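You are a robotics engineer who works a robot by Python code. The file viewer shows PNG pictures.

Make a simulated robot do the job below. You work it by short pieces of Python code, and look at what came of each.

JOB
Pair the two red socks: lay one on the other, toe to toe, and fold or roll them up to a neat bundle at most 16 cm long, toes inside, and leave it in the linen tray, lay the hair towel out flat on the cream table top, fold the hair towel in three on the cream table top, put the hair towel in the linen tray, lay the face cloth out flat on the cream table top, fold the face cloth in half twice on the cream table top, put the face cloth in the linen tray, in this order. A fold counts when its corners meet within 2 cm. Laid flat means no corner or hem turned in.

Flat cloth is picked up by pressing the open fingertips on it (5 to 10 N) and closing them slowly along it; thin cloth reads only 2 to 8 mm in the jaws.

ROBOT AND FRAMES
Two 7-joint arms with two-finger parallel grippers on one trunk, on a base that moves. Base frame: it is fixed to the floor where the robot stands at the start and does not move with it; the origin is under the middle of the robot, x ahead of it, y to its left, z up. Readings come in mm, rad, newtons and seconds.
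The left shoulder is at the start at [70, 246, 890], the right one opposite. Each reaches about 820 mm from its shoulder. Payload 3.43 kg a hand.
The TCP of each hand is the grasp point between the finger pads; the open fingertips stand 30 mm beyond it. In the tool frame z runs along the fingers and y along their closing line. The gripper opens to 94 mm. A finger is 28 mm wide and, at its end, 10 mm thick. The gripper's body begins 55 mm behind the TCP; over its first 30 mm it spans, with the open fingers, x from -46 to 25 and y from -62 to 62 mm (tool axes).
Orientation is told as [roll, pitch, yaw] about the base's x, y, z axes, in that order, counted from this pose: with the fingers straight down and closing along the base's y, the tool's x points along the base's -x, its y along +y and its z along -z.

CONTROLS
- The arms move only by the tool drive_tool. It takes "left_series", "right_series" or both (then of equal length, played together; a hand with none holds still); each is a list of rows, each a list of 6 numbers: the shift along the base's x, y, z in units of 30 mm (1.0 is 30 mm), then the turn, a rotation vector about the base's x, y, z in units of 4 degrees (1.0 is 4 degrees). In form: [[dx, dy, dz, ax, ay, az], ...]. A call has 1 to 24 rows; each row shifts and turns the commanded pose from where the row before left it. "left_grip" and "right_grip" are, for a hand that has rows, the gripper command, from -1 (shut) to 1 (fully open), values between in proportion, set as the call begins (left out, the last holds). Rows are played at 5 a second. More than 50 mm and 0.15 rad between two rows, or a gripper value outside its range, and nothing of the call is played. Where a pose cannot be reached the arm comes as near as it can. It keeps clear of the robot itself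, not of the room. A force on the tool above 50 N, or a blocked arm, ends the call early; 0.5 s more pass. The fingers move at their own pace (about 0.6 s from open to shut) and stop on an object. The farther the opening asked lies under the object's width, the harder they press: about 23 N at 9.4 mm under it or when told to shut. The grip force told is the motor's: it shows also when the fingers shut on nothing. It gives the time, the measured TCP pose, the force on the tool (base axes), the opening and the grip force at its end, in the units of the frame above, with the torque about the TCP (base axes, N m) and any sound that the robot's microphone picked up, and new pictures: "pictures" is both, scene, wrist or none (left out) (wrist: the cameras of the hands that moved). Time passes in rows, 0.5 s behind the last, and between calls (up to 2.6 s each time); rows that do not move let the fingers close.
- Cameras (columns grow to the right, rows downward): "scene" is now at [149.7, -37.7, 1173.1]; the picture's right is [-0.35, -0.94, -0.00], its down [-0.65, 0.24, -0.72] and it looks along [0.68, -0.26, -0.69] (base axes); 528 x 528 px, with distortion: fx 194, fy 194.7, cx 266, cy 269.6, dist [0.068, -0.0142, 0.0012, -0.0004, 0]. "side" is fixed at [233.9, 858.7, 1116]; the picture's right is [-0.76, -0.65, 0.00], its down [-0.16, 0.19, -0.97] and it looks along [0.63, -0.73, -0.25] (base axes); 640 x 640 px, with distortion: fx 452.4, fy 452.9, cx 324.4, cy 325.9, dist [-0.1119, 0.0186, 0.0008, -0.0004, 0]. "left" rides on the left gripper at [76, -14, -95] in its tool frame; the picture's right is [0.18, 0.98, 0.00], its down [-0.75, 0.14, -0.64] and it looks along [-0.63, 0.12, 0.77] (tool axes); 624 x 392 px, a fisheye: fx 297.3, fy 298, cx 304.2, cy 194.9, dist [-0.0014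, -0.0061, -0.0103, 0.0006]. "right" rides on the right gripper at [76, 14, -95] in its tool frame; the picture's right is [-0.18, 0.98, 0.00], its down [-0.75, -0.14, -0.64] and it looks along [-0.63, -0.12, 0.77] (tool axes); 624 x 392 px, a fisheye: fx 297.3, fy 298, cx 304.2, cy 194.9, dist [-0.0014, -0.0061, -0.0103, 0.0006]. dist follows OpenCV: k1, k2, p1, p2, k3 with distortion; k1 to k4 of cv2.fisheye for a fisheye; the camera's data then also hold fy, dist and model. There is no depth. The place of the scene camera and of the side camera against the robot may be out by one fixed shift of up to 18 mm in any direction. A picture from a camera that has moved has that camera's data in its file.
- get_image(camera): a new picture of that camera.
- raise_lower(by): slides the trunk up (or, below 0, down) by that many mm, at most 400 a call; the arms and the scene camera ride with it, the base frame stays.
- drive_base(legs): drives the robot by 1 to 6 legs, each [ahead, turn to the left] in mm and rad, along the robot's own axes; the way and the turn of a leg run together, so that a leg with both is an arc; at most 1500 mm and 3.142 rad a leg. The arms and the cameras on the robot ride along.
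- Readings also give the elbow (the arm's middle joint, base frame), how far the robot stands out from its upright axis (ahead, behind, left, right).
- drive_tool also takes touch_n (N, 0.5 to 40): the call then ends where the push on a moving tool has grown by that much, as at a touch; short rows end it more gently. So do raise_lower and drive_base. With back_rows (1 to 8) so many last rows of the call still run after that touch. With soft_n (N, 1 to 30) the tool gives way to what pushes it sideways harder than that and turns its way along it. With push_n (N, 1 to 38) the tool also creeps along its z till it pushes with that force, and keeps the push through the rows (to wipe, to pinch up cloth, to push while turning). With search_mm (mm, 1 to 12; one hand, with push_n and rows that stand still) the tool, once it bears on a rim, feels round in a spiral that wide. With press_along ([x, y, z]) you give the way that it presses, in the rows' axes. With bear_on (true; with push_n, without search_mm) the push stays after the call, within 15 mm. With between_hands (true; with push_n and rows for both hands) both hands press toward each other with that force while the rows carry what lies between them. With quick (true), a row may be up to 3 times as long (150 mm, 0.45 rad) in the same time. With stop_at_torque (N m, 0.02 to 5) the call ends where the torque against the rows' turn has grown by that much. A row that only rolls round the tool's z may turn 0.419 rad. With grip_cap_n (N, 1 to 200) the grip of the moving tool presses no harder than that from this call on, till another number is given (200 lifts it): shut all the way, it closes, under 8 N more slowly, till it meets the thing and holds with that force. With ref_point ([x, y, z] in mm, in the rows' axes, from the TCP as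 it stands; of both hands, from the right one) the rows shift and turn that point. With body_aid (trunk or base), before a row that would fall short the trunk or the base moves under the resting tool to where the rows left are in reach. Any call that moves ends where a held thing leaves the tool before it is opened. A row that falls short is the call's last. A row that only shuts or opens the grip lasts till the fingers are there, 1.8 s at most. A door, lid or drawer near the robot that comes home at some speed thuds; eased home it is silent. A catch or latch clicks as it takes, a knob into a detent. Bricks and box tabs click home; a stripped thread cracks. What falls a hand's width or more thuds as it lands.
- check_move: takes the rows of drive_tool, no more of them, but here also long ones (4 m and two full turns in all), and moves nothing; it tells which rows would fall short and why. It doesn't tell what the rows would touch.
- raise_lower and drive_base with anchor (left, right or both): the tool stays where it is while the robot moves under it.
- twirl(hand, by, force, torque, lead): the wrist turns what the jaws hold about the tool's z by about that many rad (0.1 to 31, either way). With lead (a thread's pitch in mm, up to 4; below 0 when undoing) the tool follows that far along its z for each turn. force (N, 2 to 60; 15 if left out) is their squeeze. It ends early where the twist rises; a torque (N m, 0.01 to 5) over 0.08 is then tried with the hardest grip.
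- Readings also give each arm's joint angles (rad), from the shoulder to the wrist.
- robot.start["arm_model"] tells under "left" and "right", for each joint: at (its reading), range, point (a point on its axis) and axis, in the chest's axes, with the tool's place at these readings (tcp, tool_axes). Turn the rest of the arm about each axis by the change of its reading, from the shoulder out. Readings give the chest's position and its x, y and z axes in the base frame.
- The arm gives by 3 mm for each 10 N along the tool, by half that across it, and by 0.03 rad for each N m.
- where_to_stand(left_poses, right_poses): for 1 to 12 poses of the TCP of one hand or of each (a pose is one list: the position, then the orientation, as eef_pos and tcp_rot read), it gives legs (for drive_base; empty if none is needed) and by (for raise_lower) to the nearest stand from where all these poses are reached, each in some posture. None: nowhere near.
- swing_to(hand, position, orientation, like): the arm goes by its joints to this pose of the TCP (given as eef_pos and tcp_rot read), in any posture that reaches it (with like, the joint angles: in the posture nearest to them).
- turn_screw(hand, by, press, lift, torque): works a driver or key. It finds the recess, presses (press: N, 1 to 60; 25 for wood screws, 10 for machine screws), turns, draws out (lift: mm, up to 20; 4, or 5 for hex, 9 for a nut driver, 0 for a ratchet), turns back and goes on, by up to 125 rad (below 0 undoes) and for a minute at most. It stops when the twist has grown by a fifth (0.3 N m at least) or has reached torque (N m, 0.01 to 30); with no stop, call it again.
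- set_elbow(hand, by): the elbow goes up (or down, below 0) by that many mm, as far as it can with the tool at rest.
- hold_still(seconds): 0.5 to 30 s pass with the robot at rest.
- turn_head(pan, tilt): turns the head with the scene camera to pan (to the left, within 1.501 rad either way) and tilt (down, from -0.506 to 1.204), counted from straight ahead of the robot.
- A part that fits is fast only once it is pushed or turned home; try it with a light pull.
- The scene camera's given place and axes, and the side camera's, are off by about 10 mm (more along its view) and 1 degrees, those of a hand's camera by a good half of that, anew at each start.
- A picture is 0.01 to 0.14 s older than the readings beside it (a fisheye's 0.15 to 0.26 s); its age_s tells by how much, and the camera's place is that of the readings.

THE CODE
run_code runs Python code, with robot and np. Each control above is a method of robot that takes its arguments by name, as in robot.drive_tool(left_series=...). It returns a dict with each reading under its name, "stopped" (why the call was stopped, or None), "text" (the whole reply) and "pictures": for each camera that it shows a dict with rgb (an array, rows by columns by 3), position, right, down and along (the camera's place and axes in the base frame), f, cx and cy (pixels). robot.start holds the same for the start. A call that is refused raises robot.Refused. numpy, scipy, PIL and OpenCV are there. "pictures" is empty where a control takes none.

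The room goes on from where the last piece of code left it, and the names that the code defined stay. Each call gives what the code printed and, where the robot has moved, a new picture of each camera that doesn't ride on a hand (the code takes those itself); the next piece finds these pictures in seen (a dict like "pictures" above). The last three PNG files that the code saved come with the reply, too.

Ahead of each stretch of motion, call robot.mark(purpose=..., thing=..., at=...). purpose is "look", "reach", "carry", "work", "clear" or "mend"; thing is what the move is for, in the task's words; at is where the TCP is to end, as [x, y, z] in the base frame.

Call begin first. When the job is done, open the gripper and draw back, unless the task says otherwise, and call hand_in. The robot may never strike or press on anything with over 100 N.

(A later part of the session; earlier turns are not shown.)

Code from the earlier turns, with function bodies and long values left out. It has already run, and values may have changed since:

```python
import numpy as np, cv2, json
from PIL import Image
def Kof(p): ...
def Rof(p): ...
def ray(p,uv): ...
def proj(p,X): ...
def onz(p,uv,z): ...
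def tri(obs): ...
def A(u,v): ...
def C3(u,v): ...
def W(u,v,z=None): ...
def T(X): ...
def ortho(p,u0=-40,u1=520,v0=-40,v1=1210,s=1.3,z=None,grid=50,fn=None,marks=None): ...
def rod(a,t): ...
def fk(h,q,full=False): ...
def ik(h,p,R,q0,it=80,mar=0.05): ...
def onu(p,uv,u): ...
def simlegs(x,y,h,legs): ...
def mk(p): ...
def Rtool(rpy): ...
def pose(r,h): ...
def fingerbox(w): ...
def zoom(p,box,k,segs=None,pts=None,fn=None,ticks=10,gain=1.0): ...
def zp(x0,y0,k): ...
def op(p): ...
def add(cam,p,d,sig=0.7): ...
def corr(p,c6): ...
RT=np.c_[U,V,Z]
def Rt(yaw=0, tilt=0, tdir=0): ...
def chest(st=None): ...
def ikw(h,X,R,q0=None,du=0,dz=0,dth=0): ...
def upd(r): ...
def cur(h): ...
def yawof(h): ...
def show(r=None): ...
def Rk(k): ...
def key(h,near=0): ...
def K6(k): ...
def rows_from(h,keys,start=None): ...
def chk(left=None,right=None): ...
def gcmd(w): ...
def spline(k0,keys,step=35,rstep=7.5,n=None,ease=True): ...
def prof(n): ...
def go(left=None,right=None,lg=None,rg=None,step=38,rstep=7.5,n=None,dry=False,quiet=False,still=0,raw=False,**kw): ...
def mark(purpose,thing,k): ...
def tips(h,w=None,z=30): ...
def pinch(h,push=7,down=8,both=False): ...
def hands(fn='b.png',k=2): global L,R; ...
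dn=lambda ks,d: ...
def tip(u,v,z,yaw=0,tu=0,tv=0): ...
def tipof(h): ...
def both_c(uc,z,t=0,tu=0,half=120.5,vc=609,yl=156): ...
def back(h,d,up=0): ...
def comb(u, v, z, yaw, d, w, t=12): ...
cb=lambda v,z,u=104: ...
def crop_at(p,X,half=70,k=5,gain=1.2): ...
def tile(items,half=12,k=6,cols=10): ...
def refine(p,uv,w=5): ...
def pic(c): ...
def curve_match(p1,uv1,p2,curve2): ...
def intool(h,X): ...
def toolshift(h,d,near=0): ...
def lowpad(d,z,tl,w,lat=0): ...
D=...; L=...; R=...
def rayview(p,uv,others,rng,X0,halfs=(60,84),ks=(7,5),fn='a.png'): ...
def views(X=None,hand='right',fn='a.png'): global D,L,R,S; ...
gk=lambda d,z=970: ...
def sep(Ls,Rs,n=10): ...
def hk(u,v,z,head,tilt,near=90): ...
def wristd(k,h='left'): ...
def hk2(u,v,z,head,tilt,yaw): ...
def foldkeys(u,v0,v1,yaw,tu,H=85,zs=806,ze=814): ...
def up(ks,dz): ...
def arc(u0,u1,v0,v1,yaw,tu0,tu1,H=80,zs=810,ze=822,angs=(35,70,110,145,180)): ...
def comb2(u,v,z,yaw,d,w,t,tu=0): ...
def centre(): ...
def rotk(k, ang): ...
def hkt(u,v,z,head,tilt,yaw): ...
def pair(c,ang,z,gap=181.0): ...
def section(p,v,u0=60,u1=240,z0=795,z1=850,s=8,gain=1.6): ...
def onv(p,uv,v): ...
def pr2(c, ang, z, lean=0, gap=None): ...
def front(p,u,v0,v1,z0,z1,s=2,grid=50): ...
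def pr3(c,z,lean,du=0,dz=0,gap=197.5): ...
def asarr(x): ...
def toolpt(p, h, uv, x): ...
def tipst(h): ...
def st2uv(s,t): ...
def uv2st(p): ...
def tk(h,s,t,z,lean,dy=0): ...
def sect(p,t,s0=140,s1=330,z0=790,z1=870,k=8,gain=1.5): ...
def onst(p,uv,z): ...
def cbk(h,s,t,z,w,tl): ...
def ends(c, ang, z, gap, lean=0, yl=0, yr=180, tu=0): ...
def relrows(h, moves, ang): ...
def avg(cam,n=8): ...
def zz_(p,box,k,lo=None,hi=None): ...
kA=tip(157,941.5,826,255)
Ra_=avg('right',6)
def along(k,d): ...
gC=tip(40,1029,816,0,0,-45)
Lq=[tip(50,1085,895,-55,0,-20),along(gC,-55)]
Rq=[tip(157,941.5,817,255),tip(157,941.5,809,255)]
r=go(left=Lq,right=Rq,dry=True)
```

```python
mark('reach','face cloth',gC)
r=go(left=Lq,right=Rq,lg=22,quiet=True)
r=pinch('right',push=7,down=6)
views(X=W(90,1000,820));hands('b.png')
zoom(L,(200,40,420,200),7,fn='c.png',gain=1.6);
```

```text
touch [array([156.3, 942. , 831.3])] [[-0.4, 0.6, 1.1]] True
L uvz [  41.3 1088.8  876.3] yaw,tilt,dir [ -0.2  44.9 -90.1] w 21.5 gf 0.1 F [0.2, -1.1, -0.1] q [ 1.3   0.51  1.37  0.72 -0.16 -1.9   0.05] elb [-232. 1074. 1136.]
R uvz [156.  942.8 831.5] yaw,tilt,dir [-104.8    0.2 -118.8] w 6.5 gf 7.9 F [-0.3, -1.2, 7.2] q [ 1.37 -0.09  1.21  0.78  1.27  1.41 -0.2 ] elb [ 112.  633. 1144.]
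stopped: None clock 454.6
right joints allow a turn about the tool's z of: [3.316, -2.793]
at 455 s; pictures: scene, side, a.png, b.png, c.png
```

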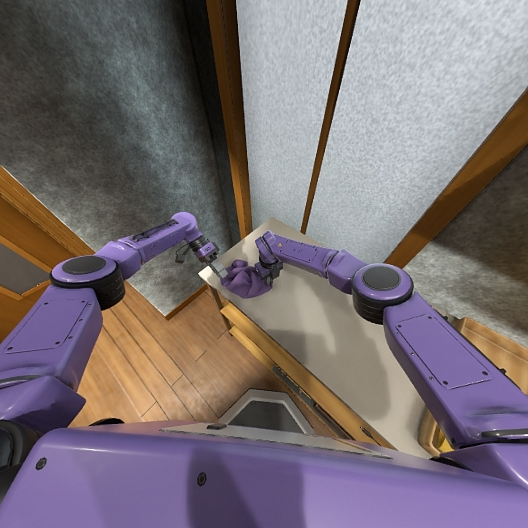

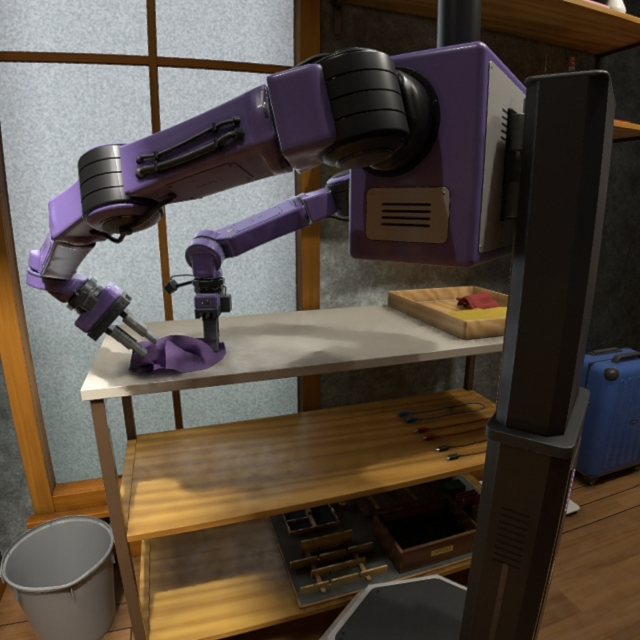

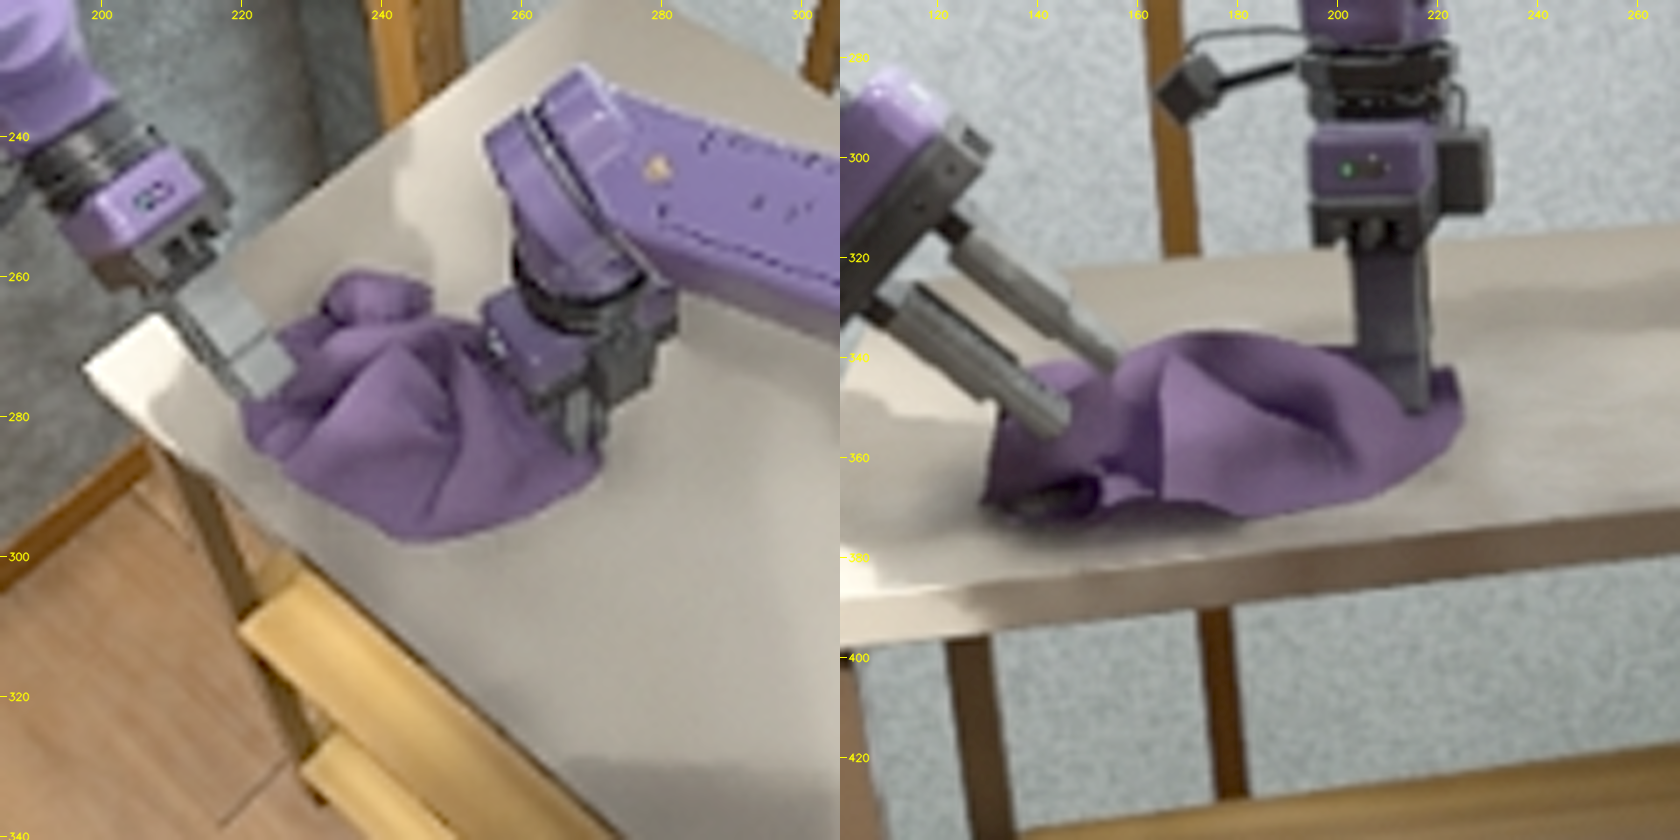

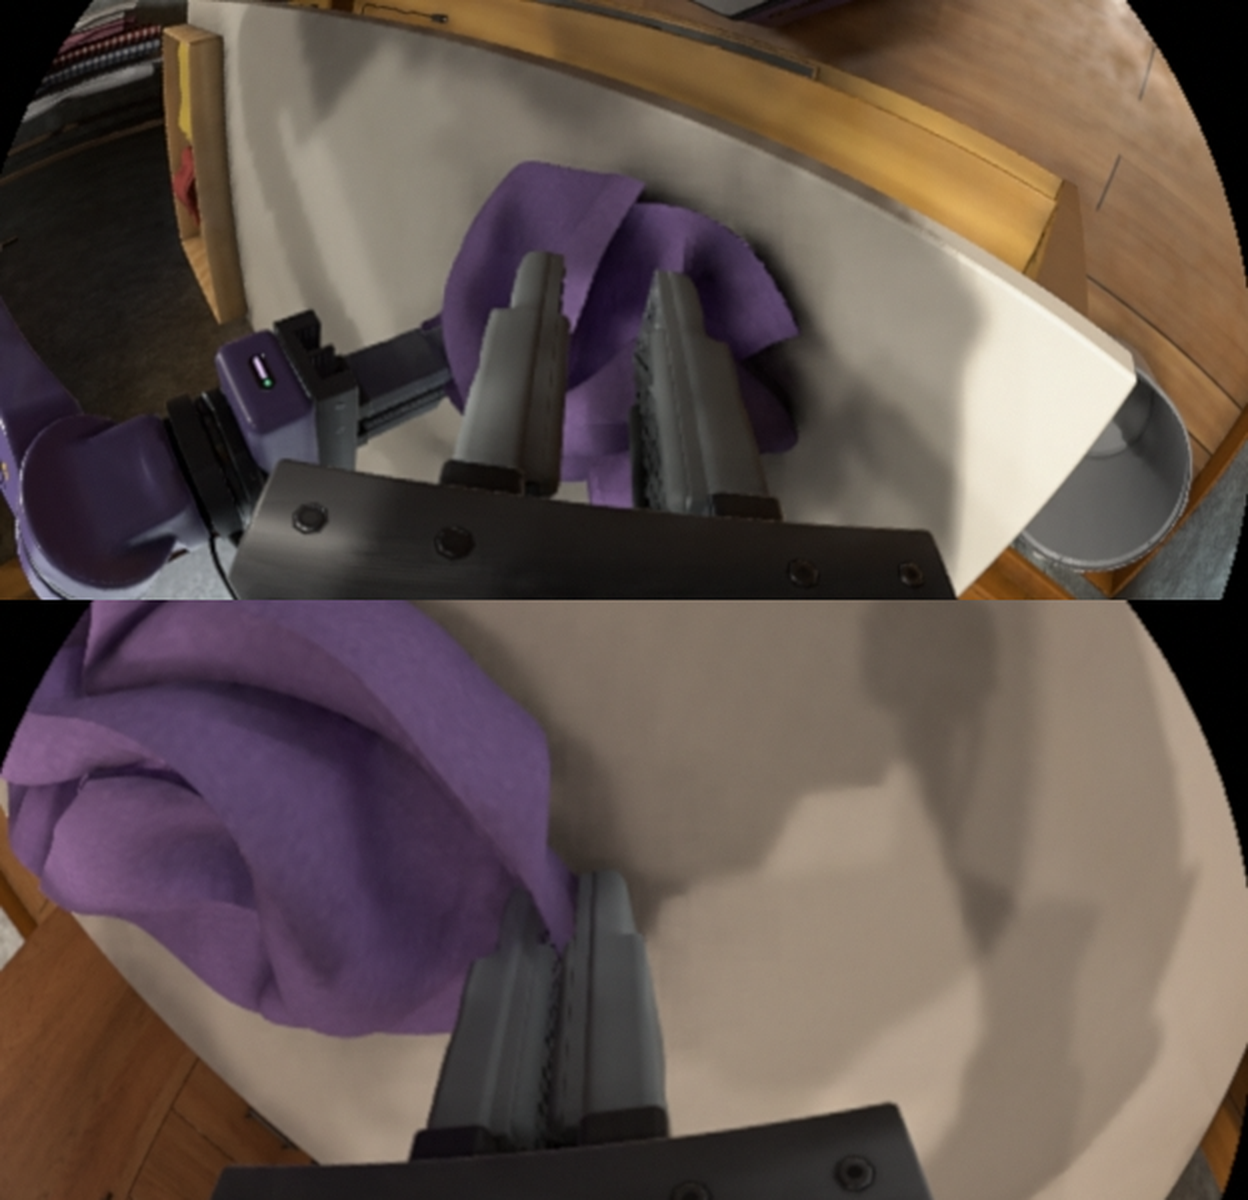

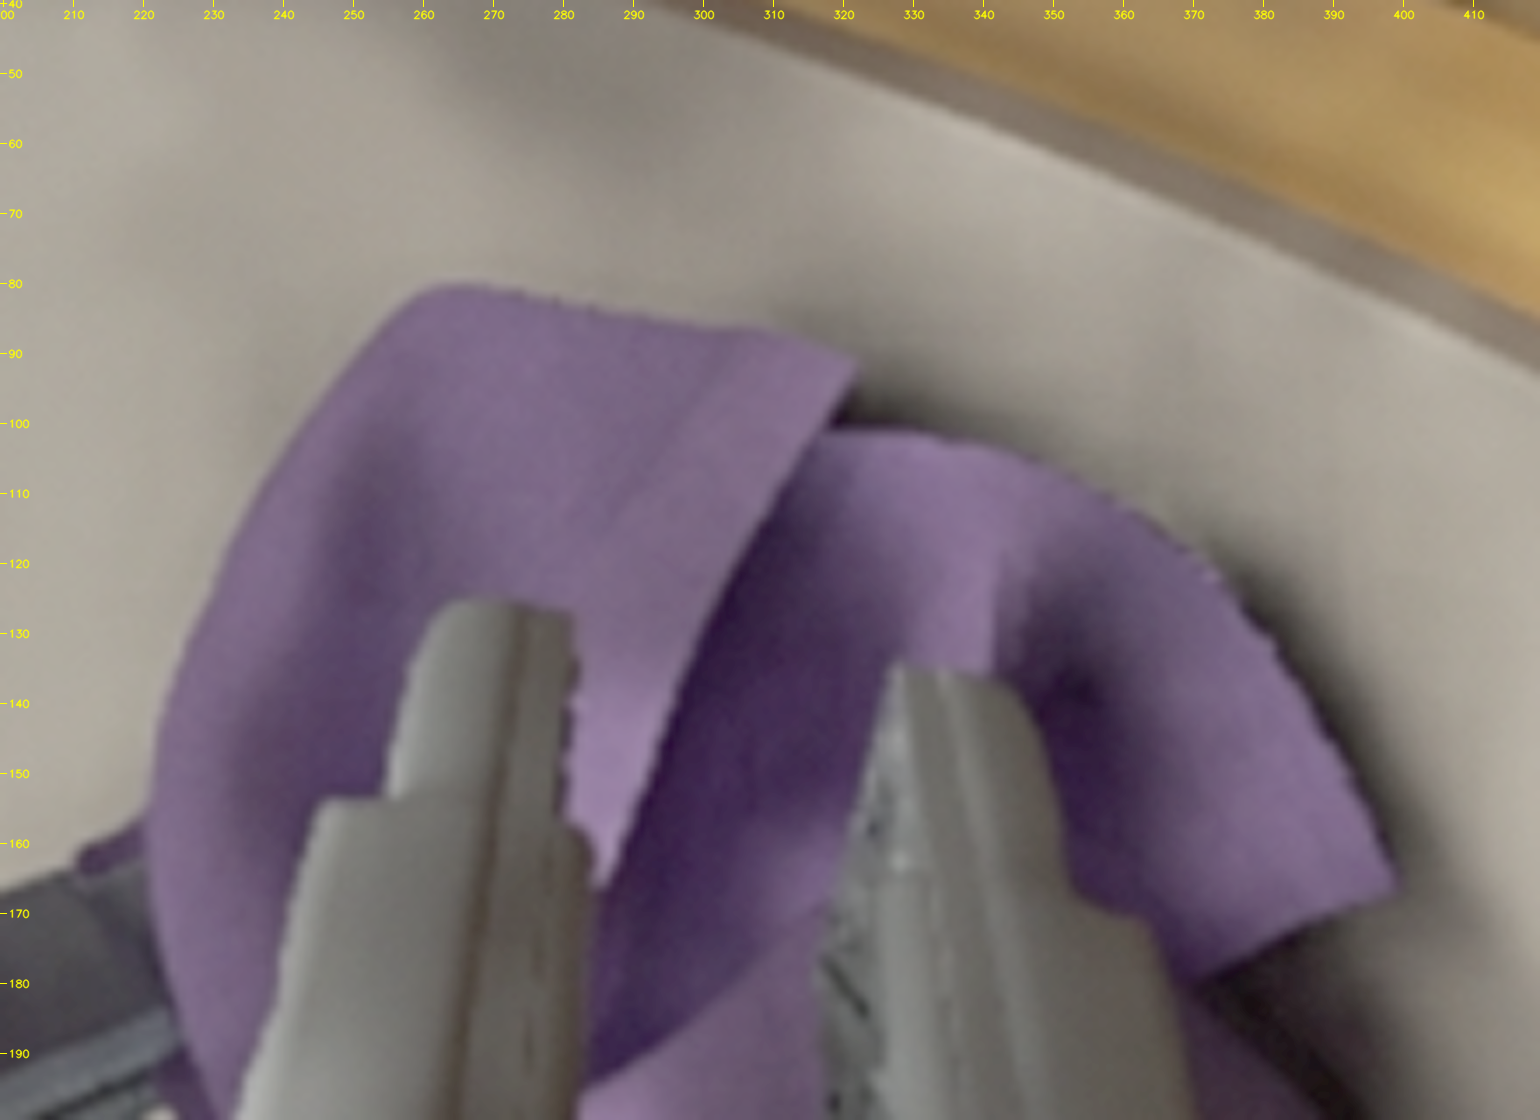

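```python
Da_=avg('side',4)
Image.fromarray(zoom(D,(140,330,195,382),22,gain=1.8)).save('a.png')
def tri_curve(pA,uvA,pB,polyB):
    best=None
    P_=np.array(polyB,float);tt=np.linspace(0,len(P_)-1,200);Q=np.c_[np.interp(tt,range(len(P_)),P_[:,0]),np.interp(tt,range(len(P_)),P_[:,1])]
    for q_ in Q:
        X_,e_=tri([(pA,uvA),(pB,tuple(q_))])
        if best is None or sum(e_)<best[1]: best=(T(X_).round(1),sum(e_),q_.round(1))
    return best
hemD=[(164.4,369),(164.8,363),(164.3,355),(164.4,347),(165.5,339.5)]
for uv in [(322,91),(312,107),(302,124),(294,146),(287,166)]: print(uv,tri_curve(L,uv,D,hemD))
hem2=[(164.4,368.3),(170,368.5),(175,370),(180,372),(190,371.5)]
for uv in [(308,86.5),(290,84),(275,81.5),(262,80.5)]: print(uv,tri_curve(L,uv,D,hem2))
low=[(150,373),(154,369.5),(158,368),(164,368.5)]
for uv in [(320,101),(335,102),(350,106)]: print('low',uv,tri_curve(L,uv,D,low))
```

```text
(322, 91) (array([  19.2, 1042.4,  817.9]), 0.036340195522941626, array([164.5, 368. ]))
(312, 107) (array([  29.8, 1041.4,  822.9]), 0.09773605846724995, array([164.8, 363.7]))
(302, 124) (array([  40.5, 1041.3,  829. ]), 0.12380749309572474, array([164.5, 358.9]))
(294, 146) (array([  55.5, 1041.6,  833. ]), 0.13579657574711562, array([164.3, 354.6]))
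(287, 166) (array([  70.4, 1041.3,  835.7]), 0.06667851491773567, array([164.3, 351.1]))
(308, 86.5) (array([  23.6, 1024.9,  810.9]), 0.04023820757257515, array([174.2, 369.8]))
(290, 84) (array([ 32.4, 999.1, 801.2]), 0.1064629976531759, array([188.2, 371.6]))
(275, 81.5) (array([ 31.3, 992.9, 805.2]), 8.442156526920439, array([190. , 371.5]))
(262, 80.5) (array([ 29.7, 990.5, 810.1]), 17.393115721894944, array([190. , 371.5]))
low (320, 101) (array([  26.2, 1042.6,  815.7]), 2.945693917843628, array([164. , 368.5]))
low (335, 102) (array([  21.6, 1054.1,  818.4]), 0.041300288039477606, array([158.1, 368. ]))
low (350, 106) (array([  20.7, 1063.1,  815.5]), 0.03392277973628287, array([153.3, 370.1]))
at 455 s; pictures: a.png
```

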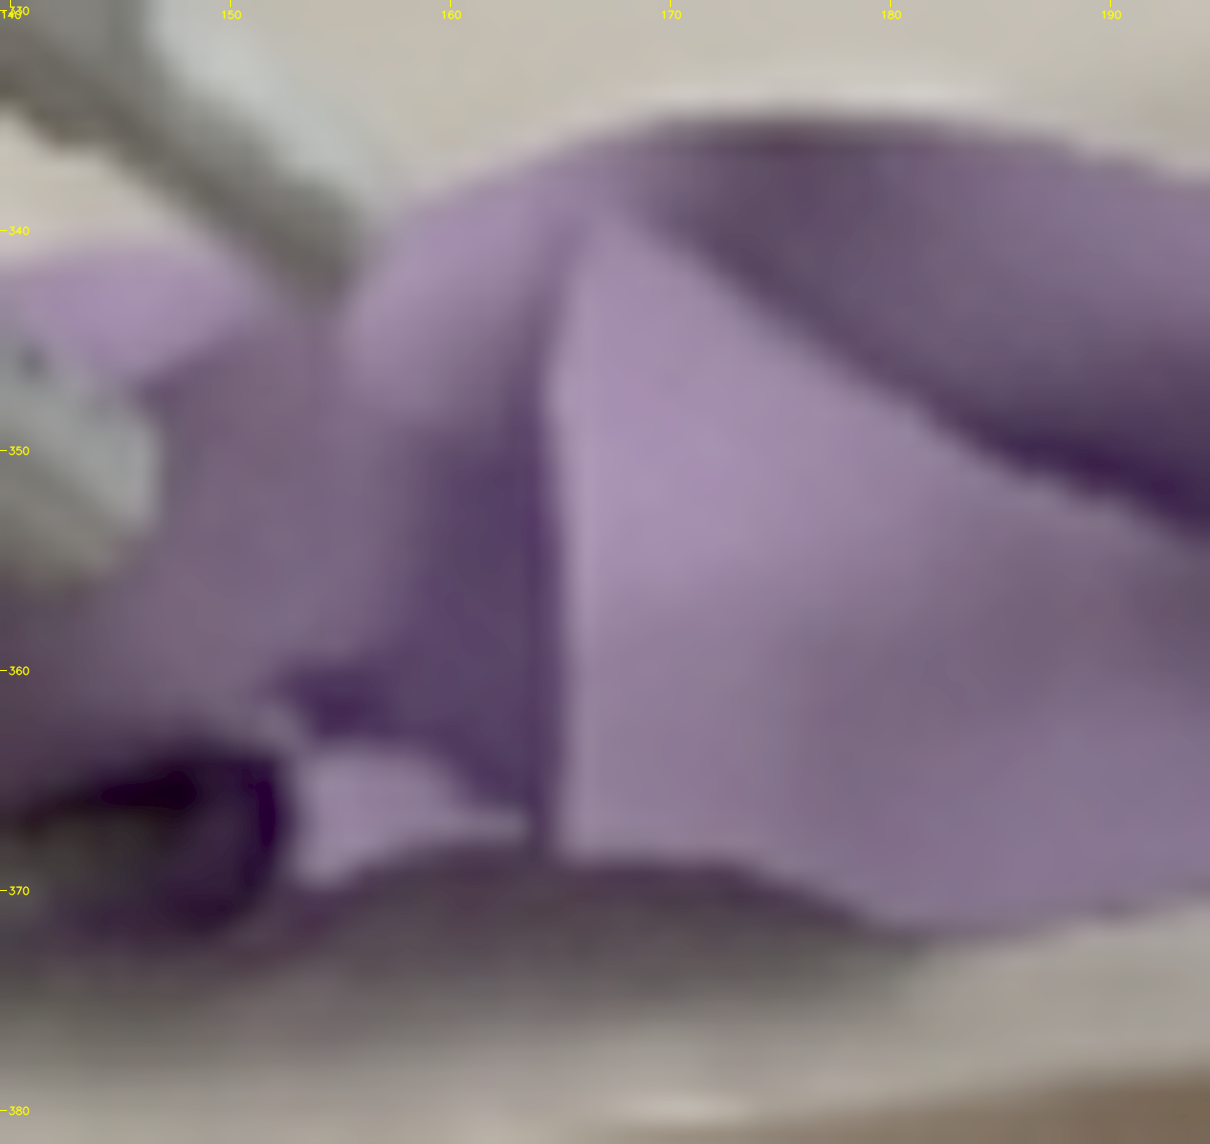

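```python
gC=tip(47,1017.5,824,0,0,-52)
Lq=[along(gC,-42),along(gC,-19)]
r=go(left=Lq,dry=True,step=12)
chk(left=Lq+[gC])
if 'every row' in r['text']:
    r=go(left=Lq,lg=34,step=12)
    views(X=W(50,1030,820))
    zoom(L,(200,40,420,200),7,fn='c.png',gain=1.6);zoom(D,(130,325,200,382),20,fn='b.png',gain=1.7)
```

```text
5 rows: every row is in reach
every row is in reach
L uvz [  47.6 1055.7  854.2] yaw,tilt,dir [ -0.2  51.9 -90.4] w 33.3 gf 0.1 F [-0.3, 0.3, -0.4] q [ 1.22  0.42  1.39  0.6  -0.05 -1.96  0.04] elb [-211. 1053. 1111.]
R uvz [156.  942.8 831.5] yaw,tilt,dir [-104.8    0.3 -141.7] w 6.5 gf 7.8 F [-1.2, -1.1, 6.8] q [ 1.37 -0.09  1.21  0.78  1.27  1.41 -0.2 ] elb [ 112.  633. 1144.]
stopped: None clock 456.0
left joints allow a turn about the tool's z of: [3.316, -3.142]
at 456 s; pictures: scene, side, a.png, c.png, b.png
```

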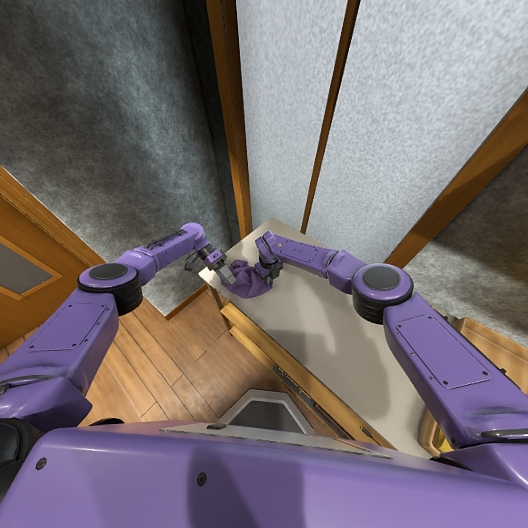

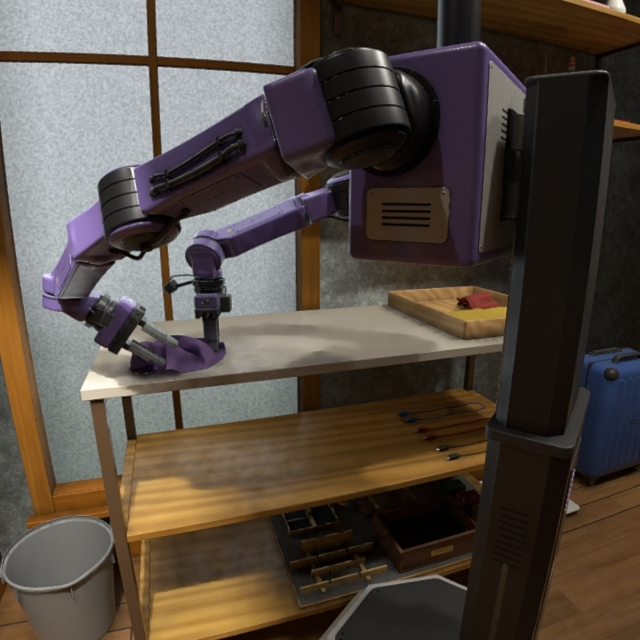

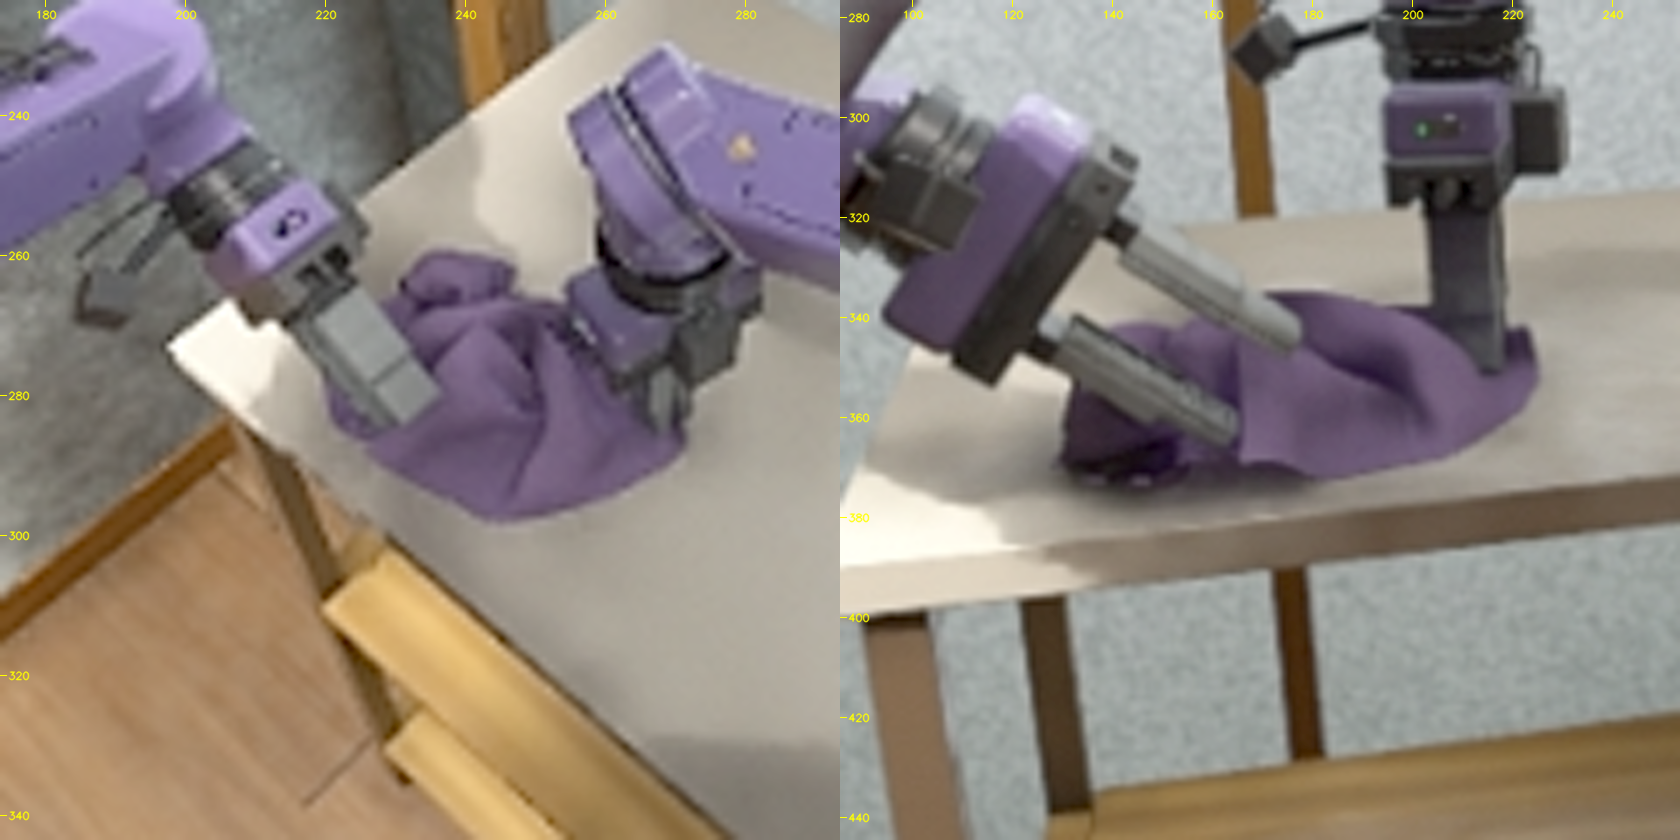

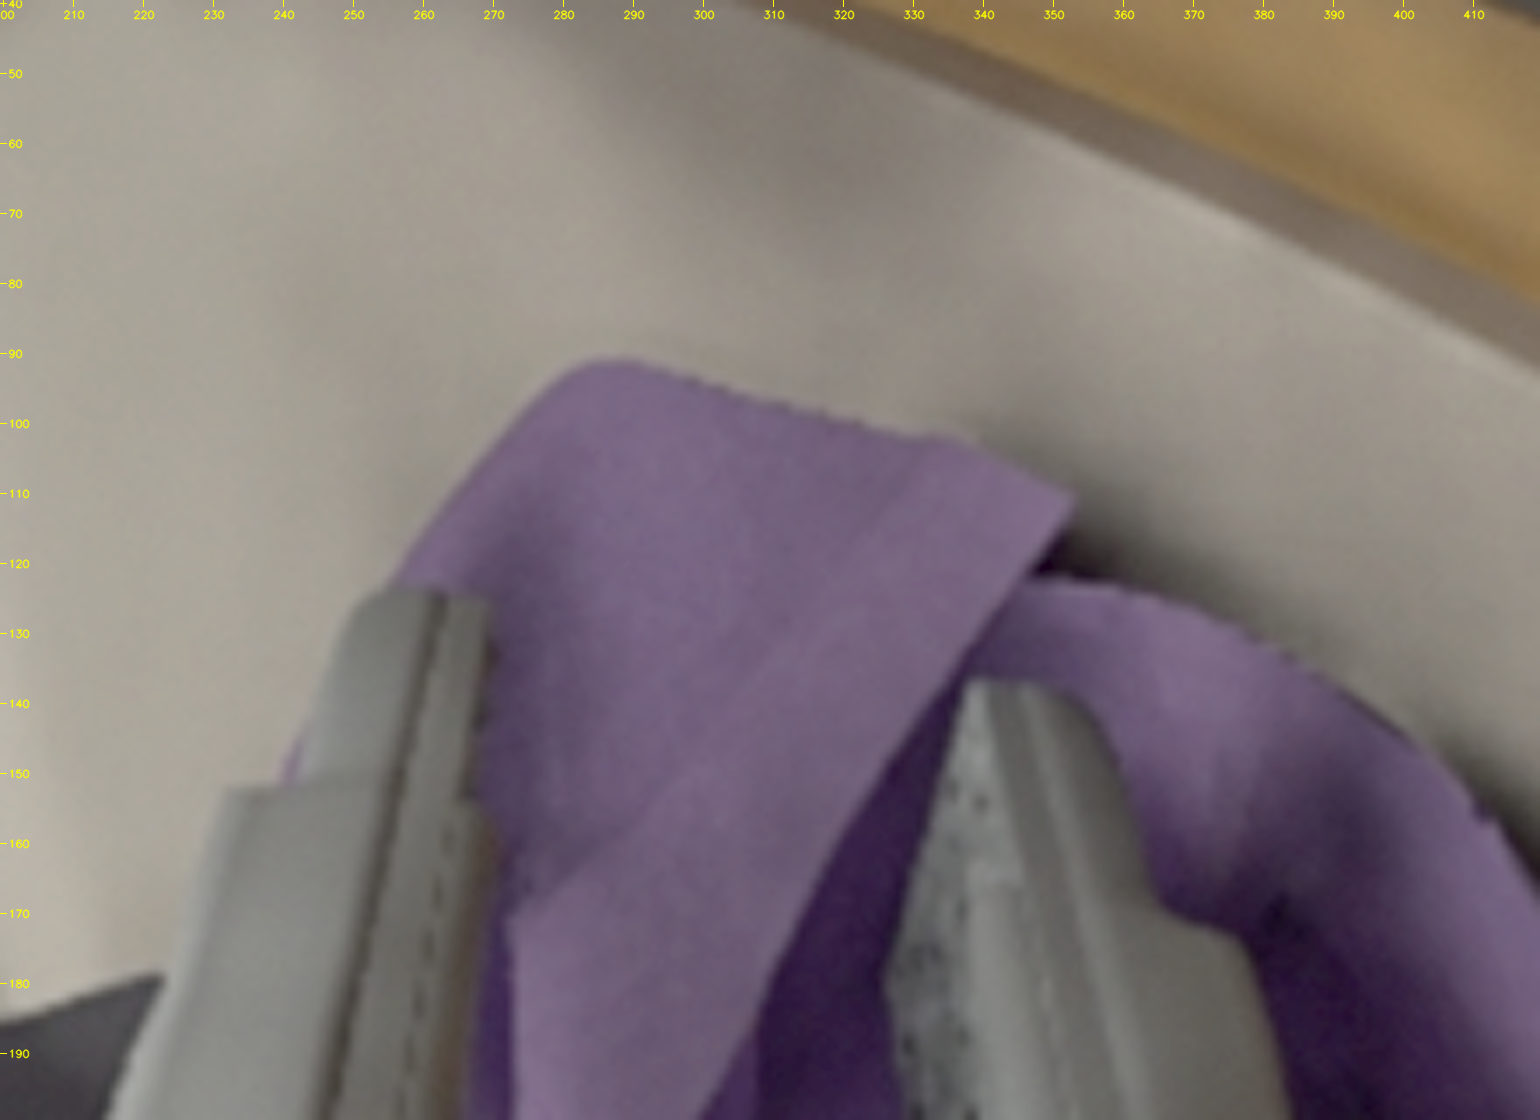

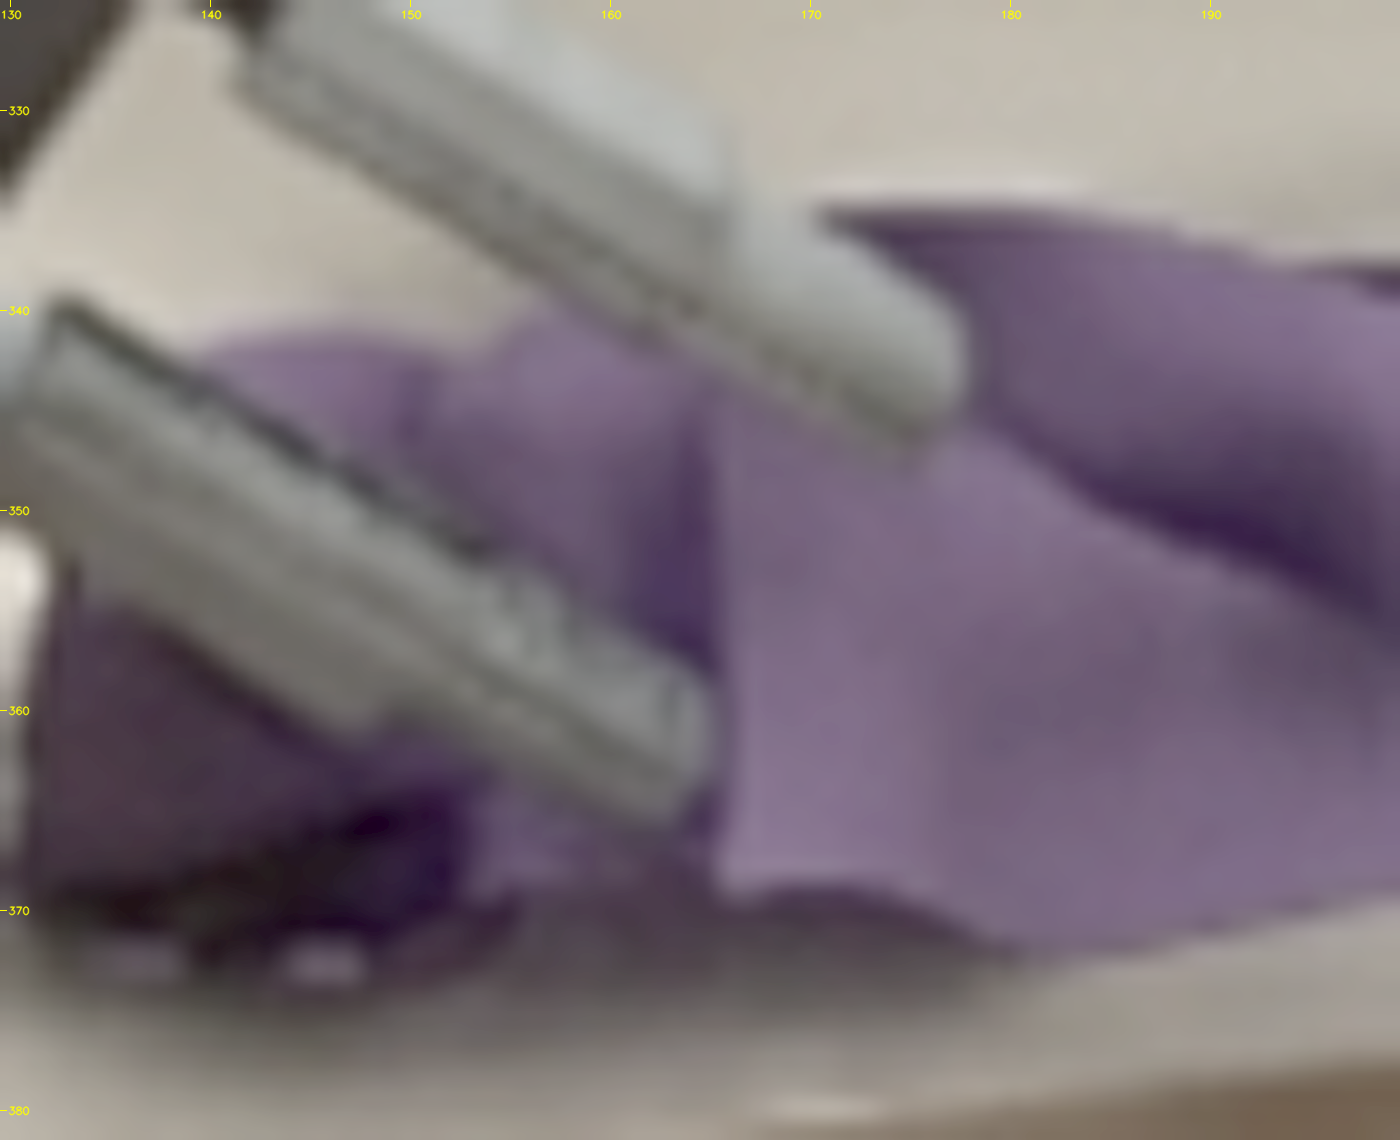

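```python
hemD=[(165.3,370),(165.5,363),(165.3,355),(165,347)]
for uv in [(353.5,110.5),(346,123),(337,134),(327,148),(316,167),(306,185)]:
    X_,e_,q_=tri_curve(L,uv,D,hemD);P_,Rm_=cur('left');print(uv,X_,round(e_,2),(Rm_.T@(W(*X_)-P_)).round(1))
print(toolpt(L,'left',(338,136.5),14).round(1),toolpt(L,'left',(326,180),-14).round(1),toolpt(L,'left',(269,125),14).round(1))
```

```text
(353.5, 110.5) [  19.2 1041.   815.5] 0.04 [28.2 21.3 35.6]
(346, 123) [  26.2 1040.7  818.1] 0.03 [21.2 19.1 34.2]
(337, 134) [  32.3 1040.2  822.2] 0.08 [15.2 15.6 32.1]
(327, 148) [  39.9 1039.9  826.6] 0.04 [ 7.6 11.9 29.5]
(316, 167) [  50.8 1039.7  830.9] 0.03 [-3.3  8.4 27. ]
(306, 185) [  61.5 1039.6  835. ] 0.06 [-14.    5.1  24.5]
[14.  16.4 31.9] [-14.   16.7  31.7] [ 14.  -18.9  32.2]
at 456 s; pictures: none, as the robot has not moved
```

```python
gC=tip(51,1017.5,823,0,0,-52)
Lq=[along(gC,-19),along(gC,-9),along(gC,1)]
r=go(left=Lq,n=5)
views(X=W(50,1030,820))
zoom(L,(200,40,420,200),7,fn='c.png',gain=1.6);zoom(D,(130,325,200,382),20,fn='b.png',gain=1.7);
```

```text
L uvz [  49.4 1040.8  842.4] yaw,tilt,dir [  0.3  52.3 -89.5] w 33.6 gf 0.0 F [-0.2, -0.3, -0.2] q [ 1.2   0.42  1.38  0.65 -0.08 -1.89  0.01] elb [-216. 1053. 1112.]
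R uvz [156.  942.8 831.5] yaw,tilt,dir [-104.8    0.2 -118.8] w 6.5 gf 7.6 F [0.2, -0.9, 6.5] q [ 1.37 -0.09  1.21  0.78  1.27  1.41 -0.2 ] elb [ 112.  633. 1144.]
stopped: None clock 457.3
left joints allow a turn about the tool's z of: [3.316, -3.142]
at 457 s; pictures: scene, side, a.png, c.png, b.png
```

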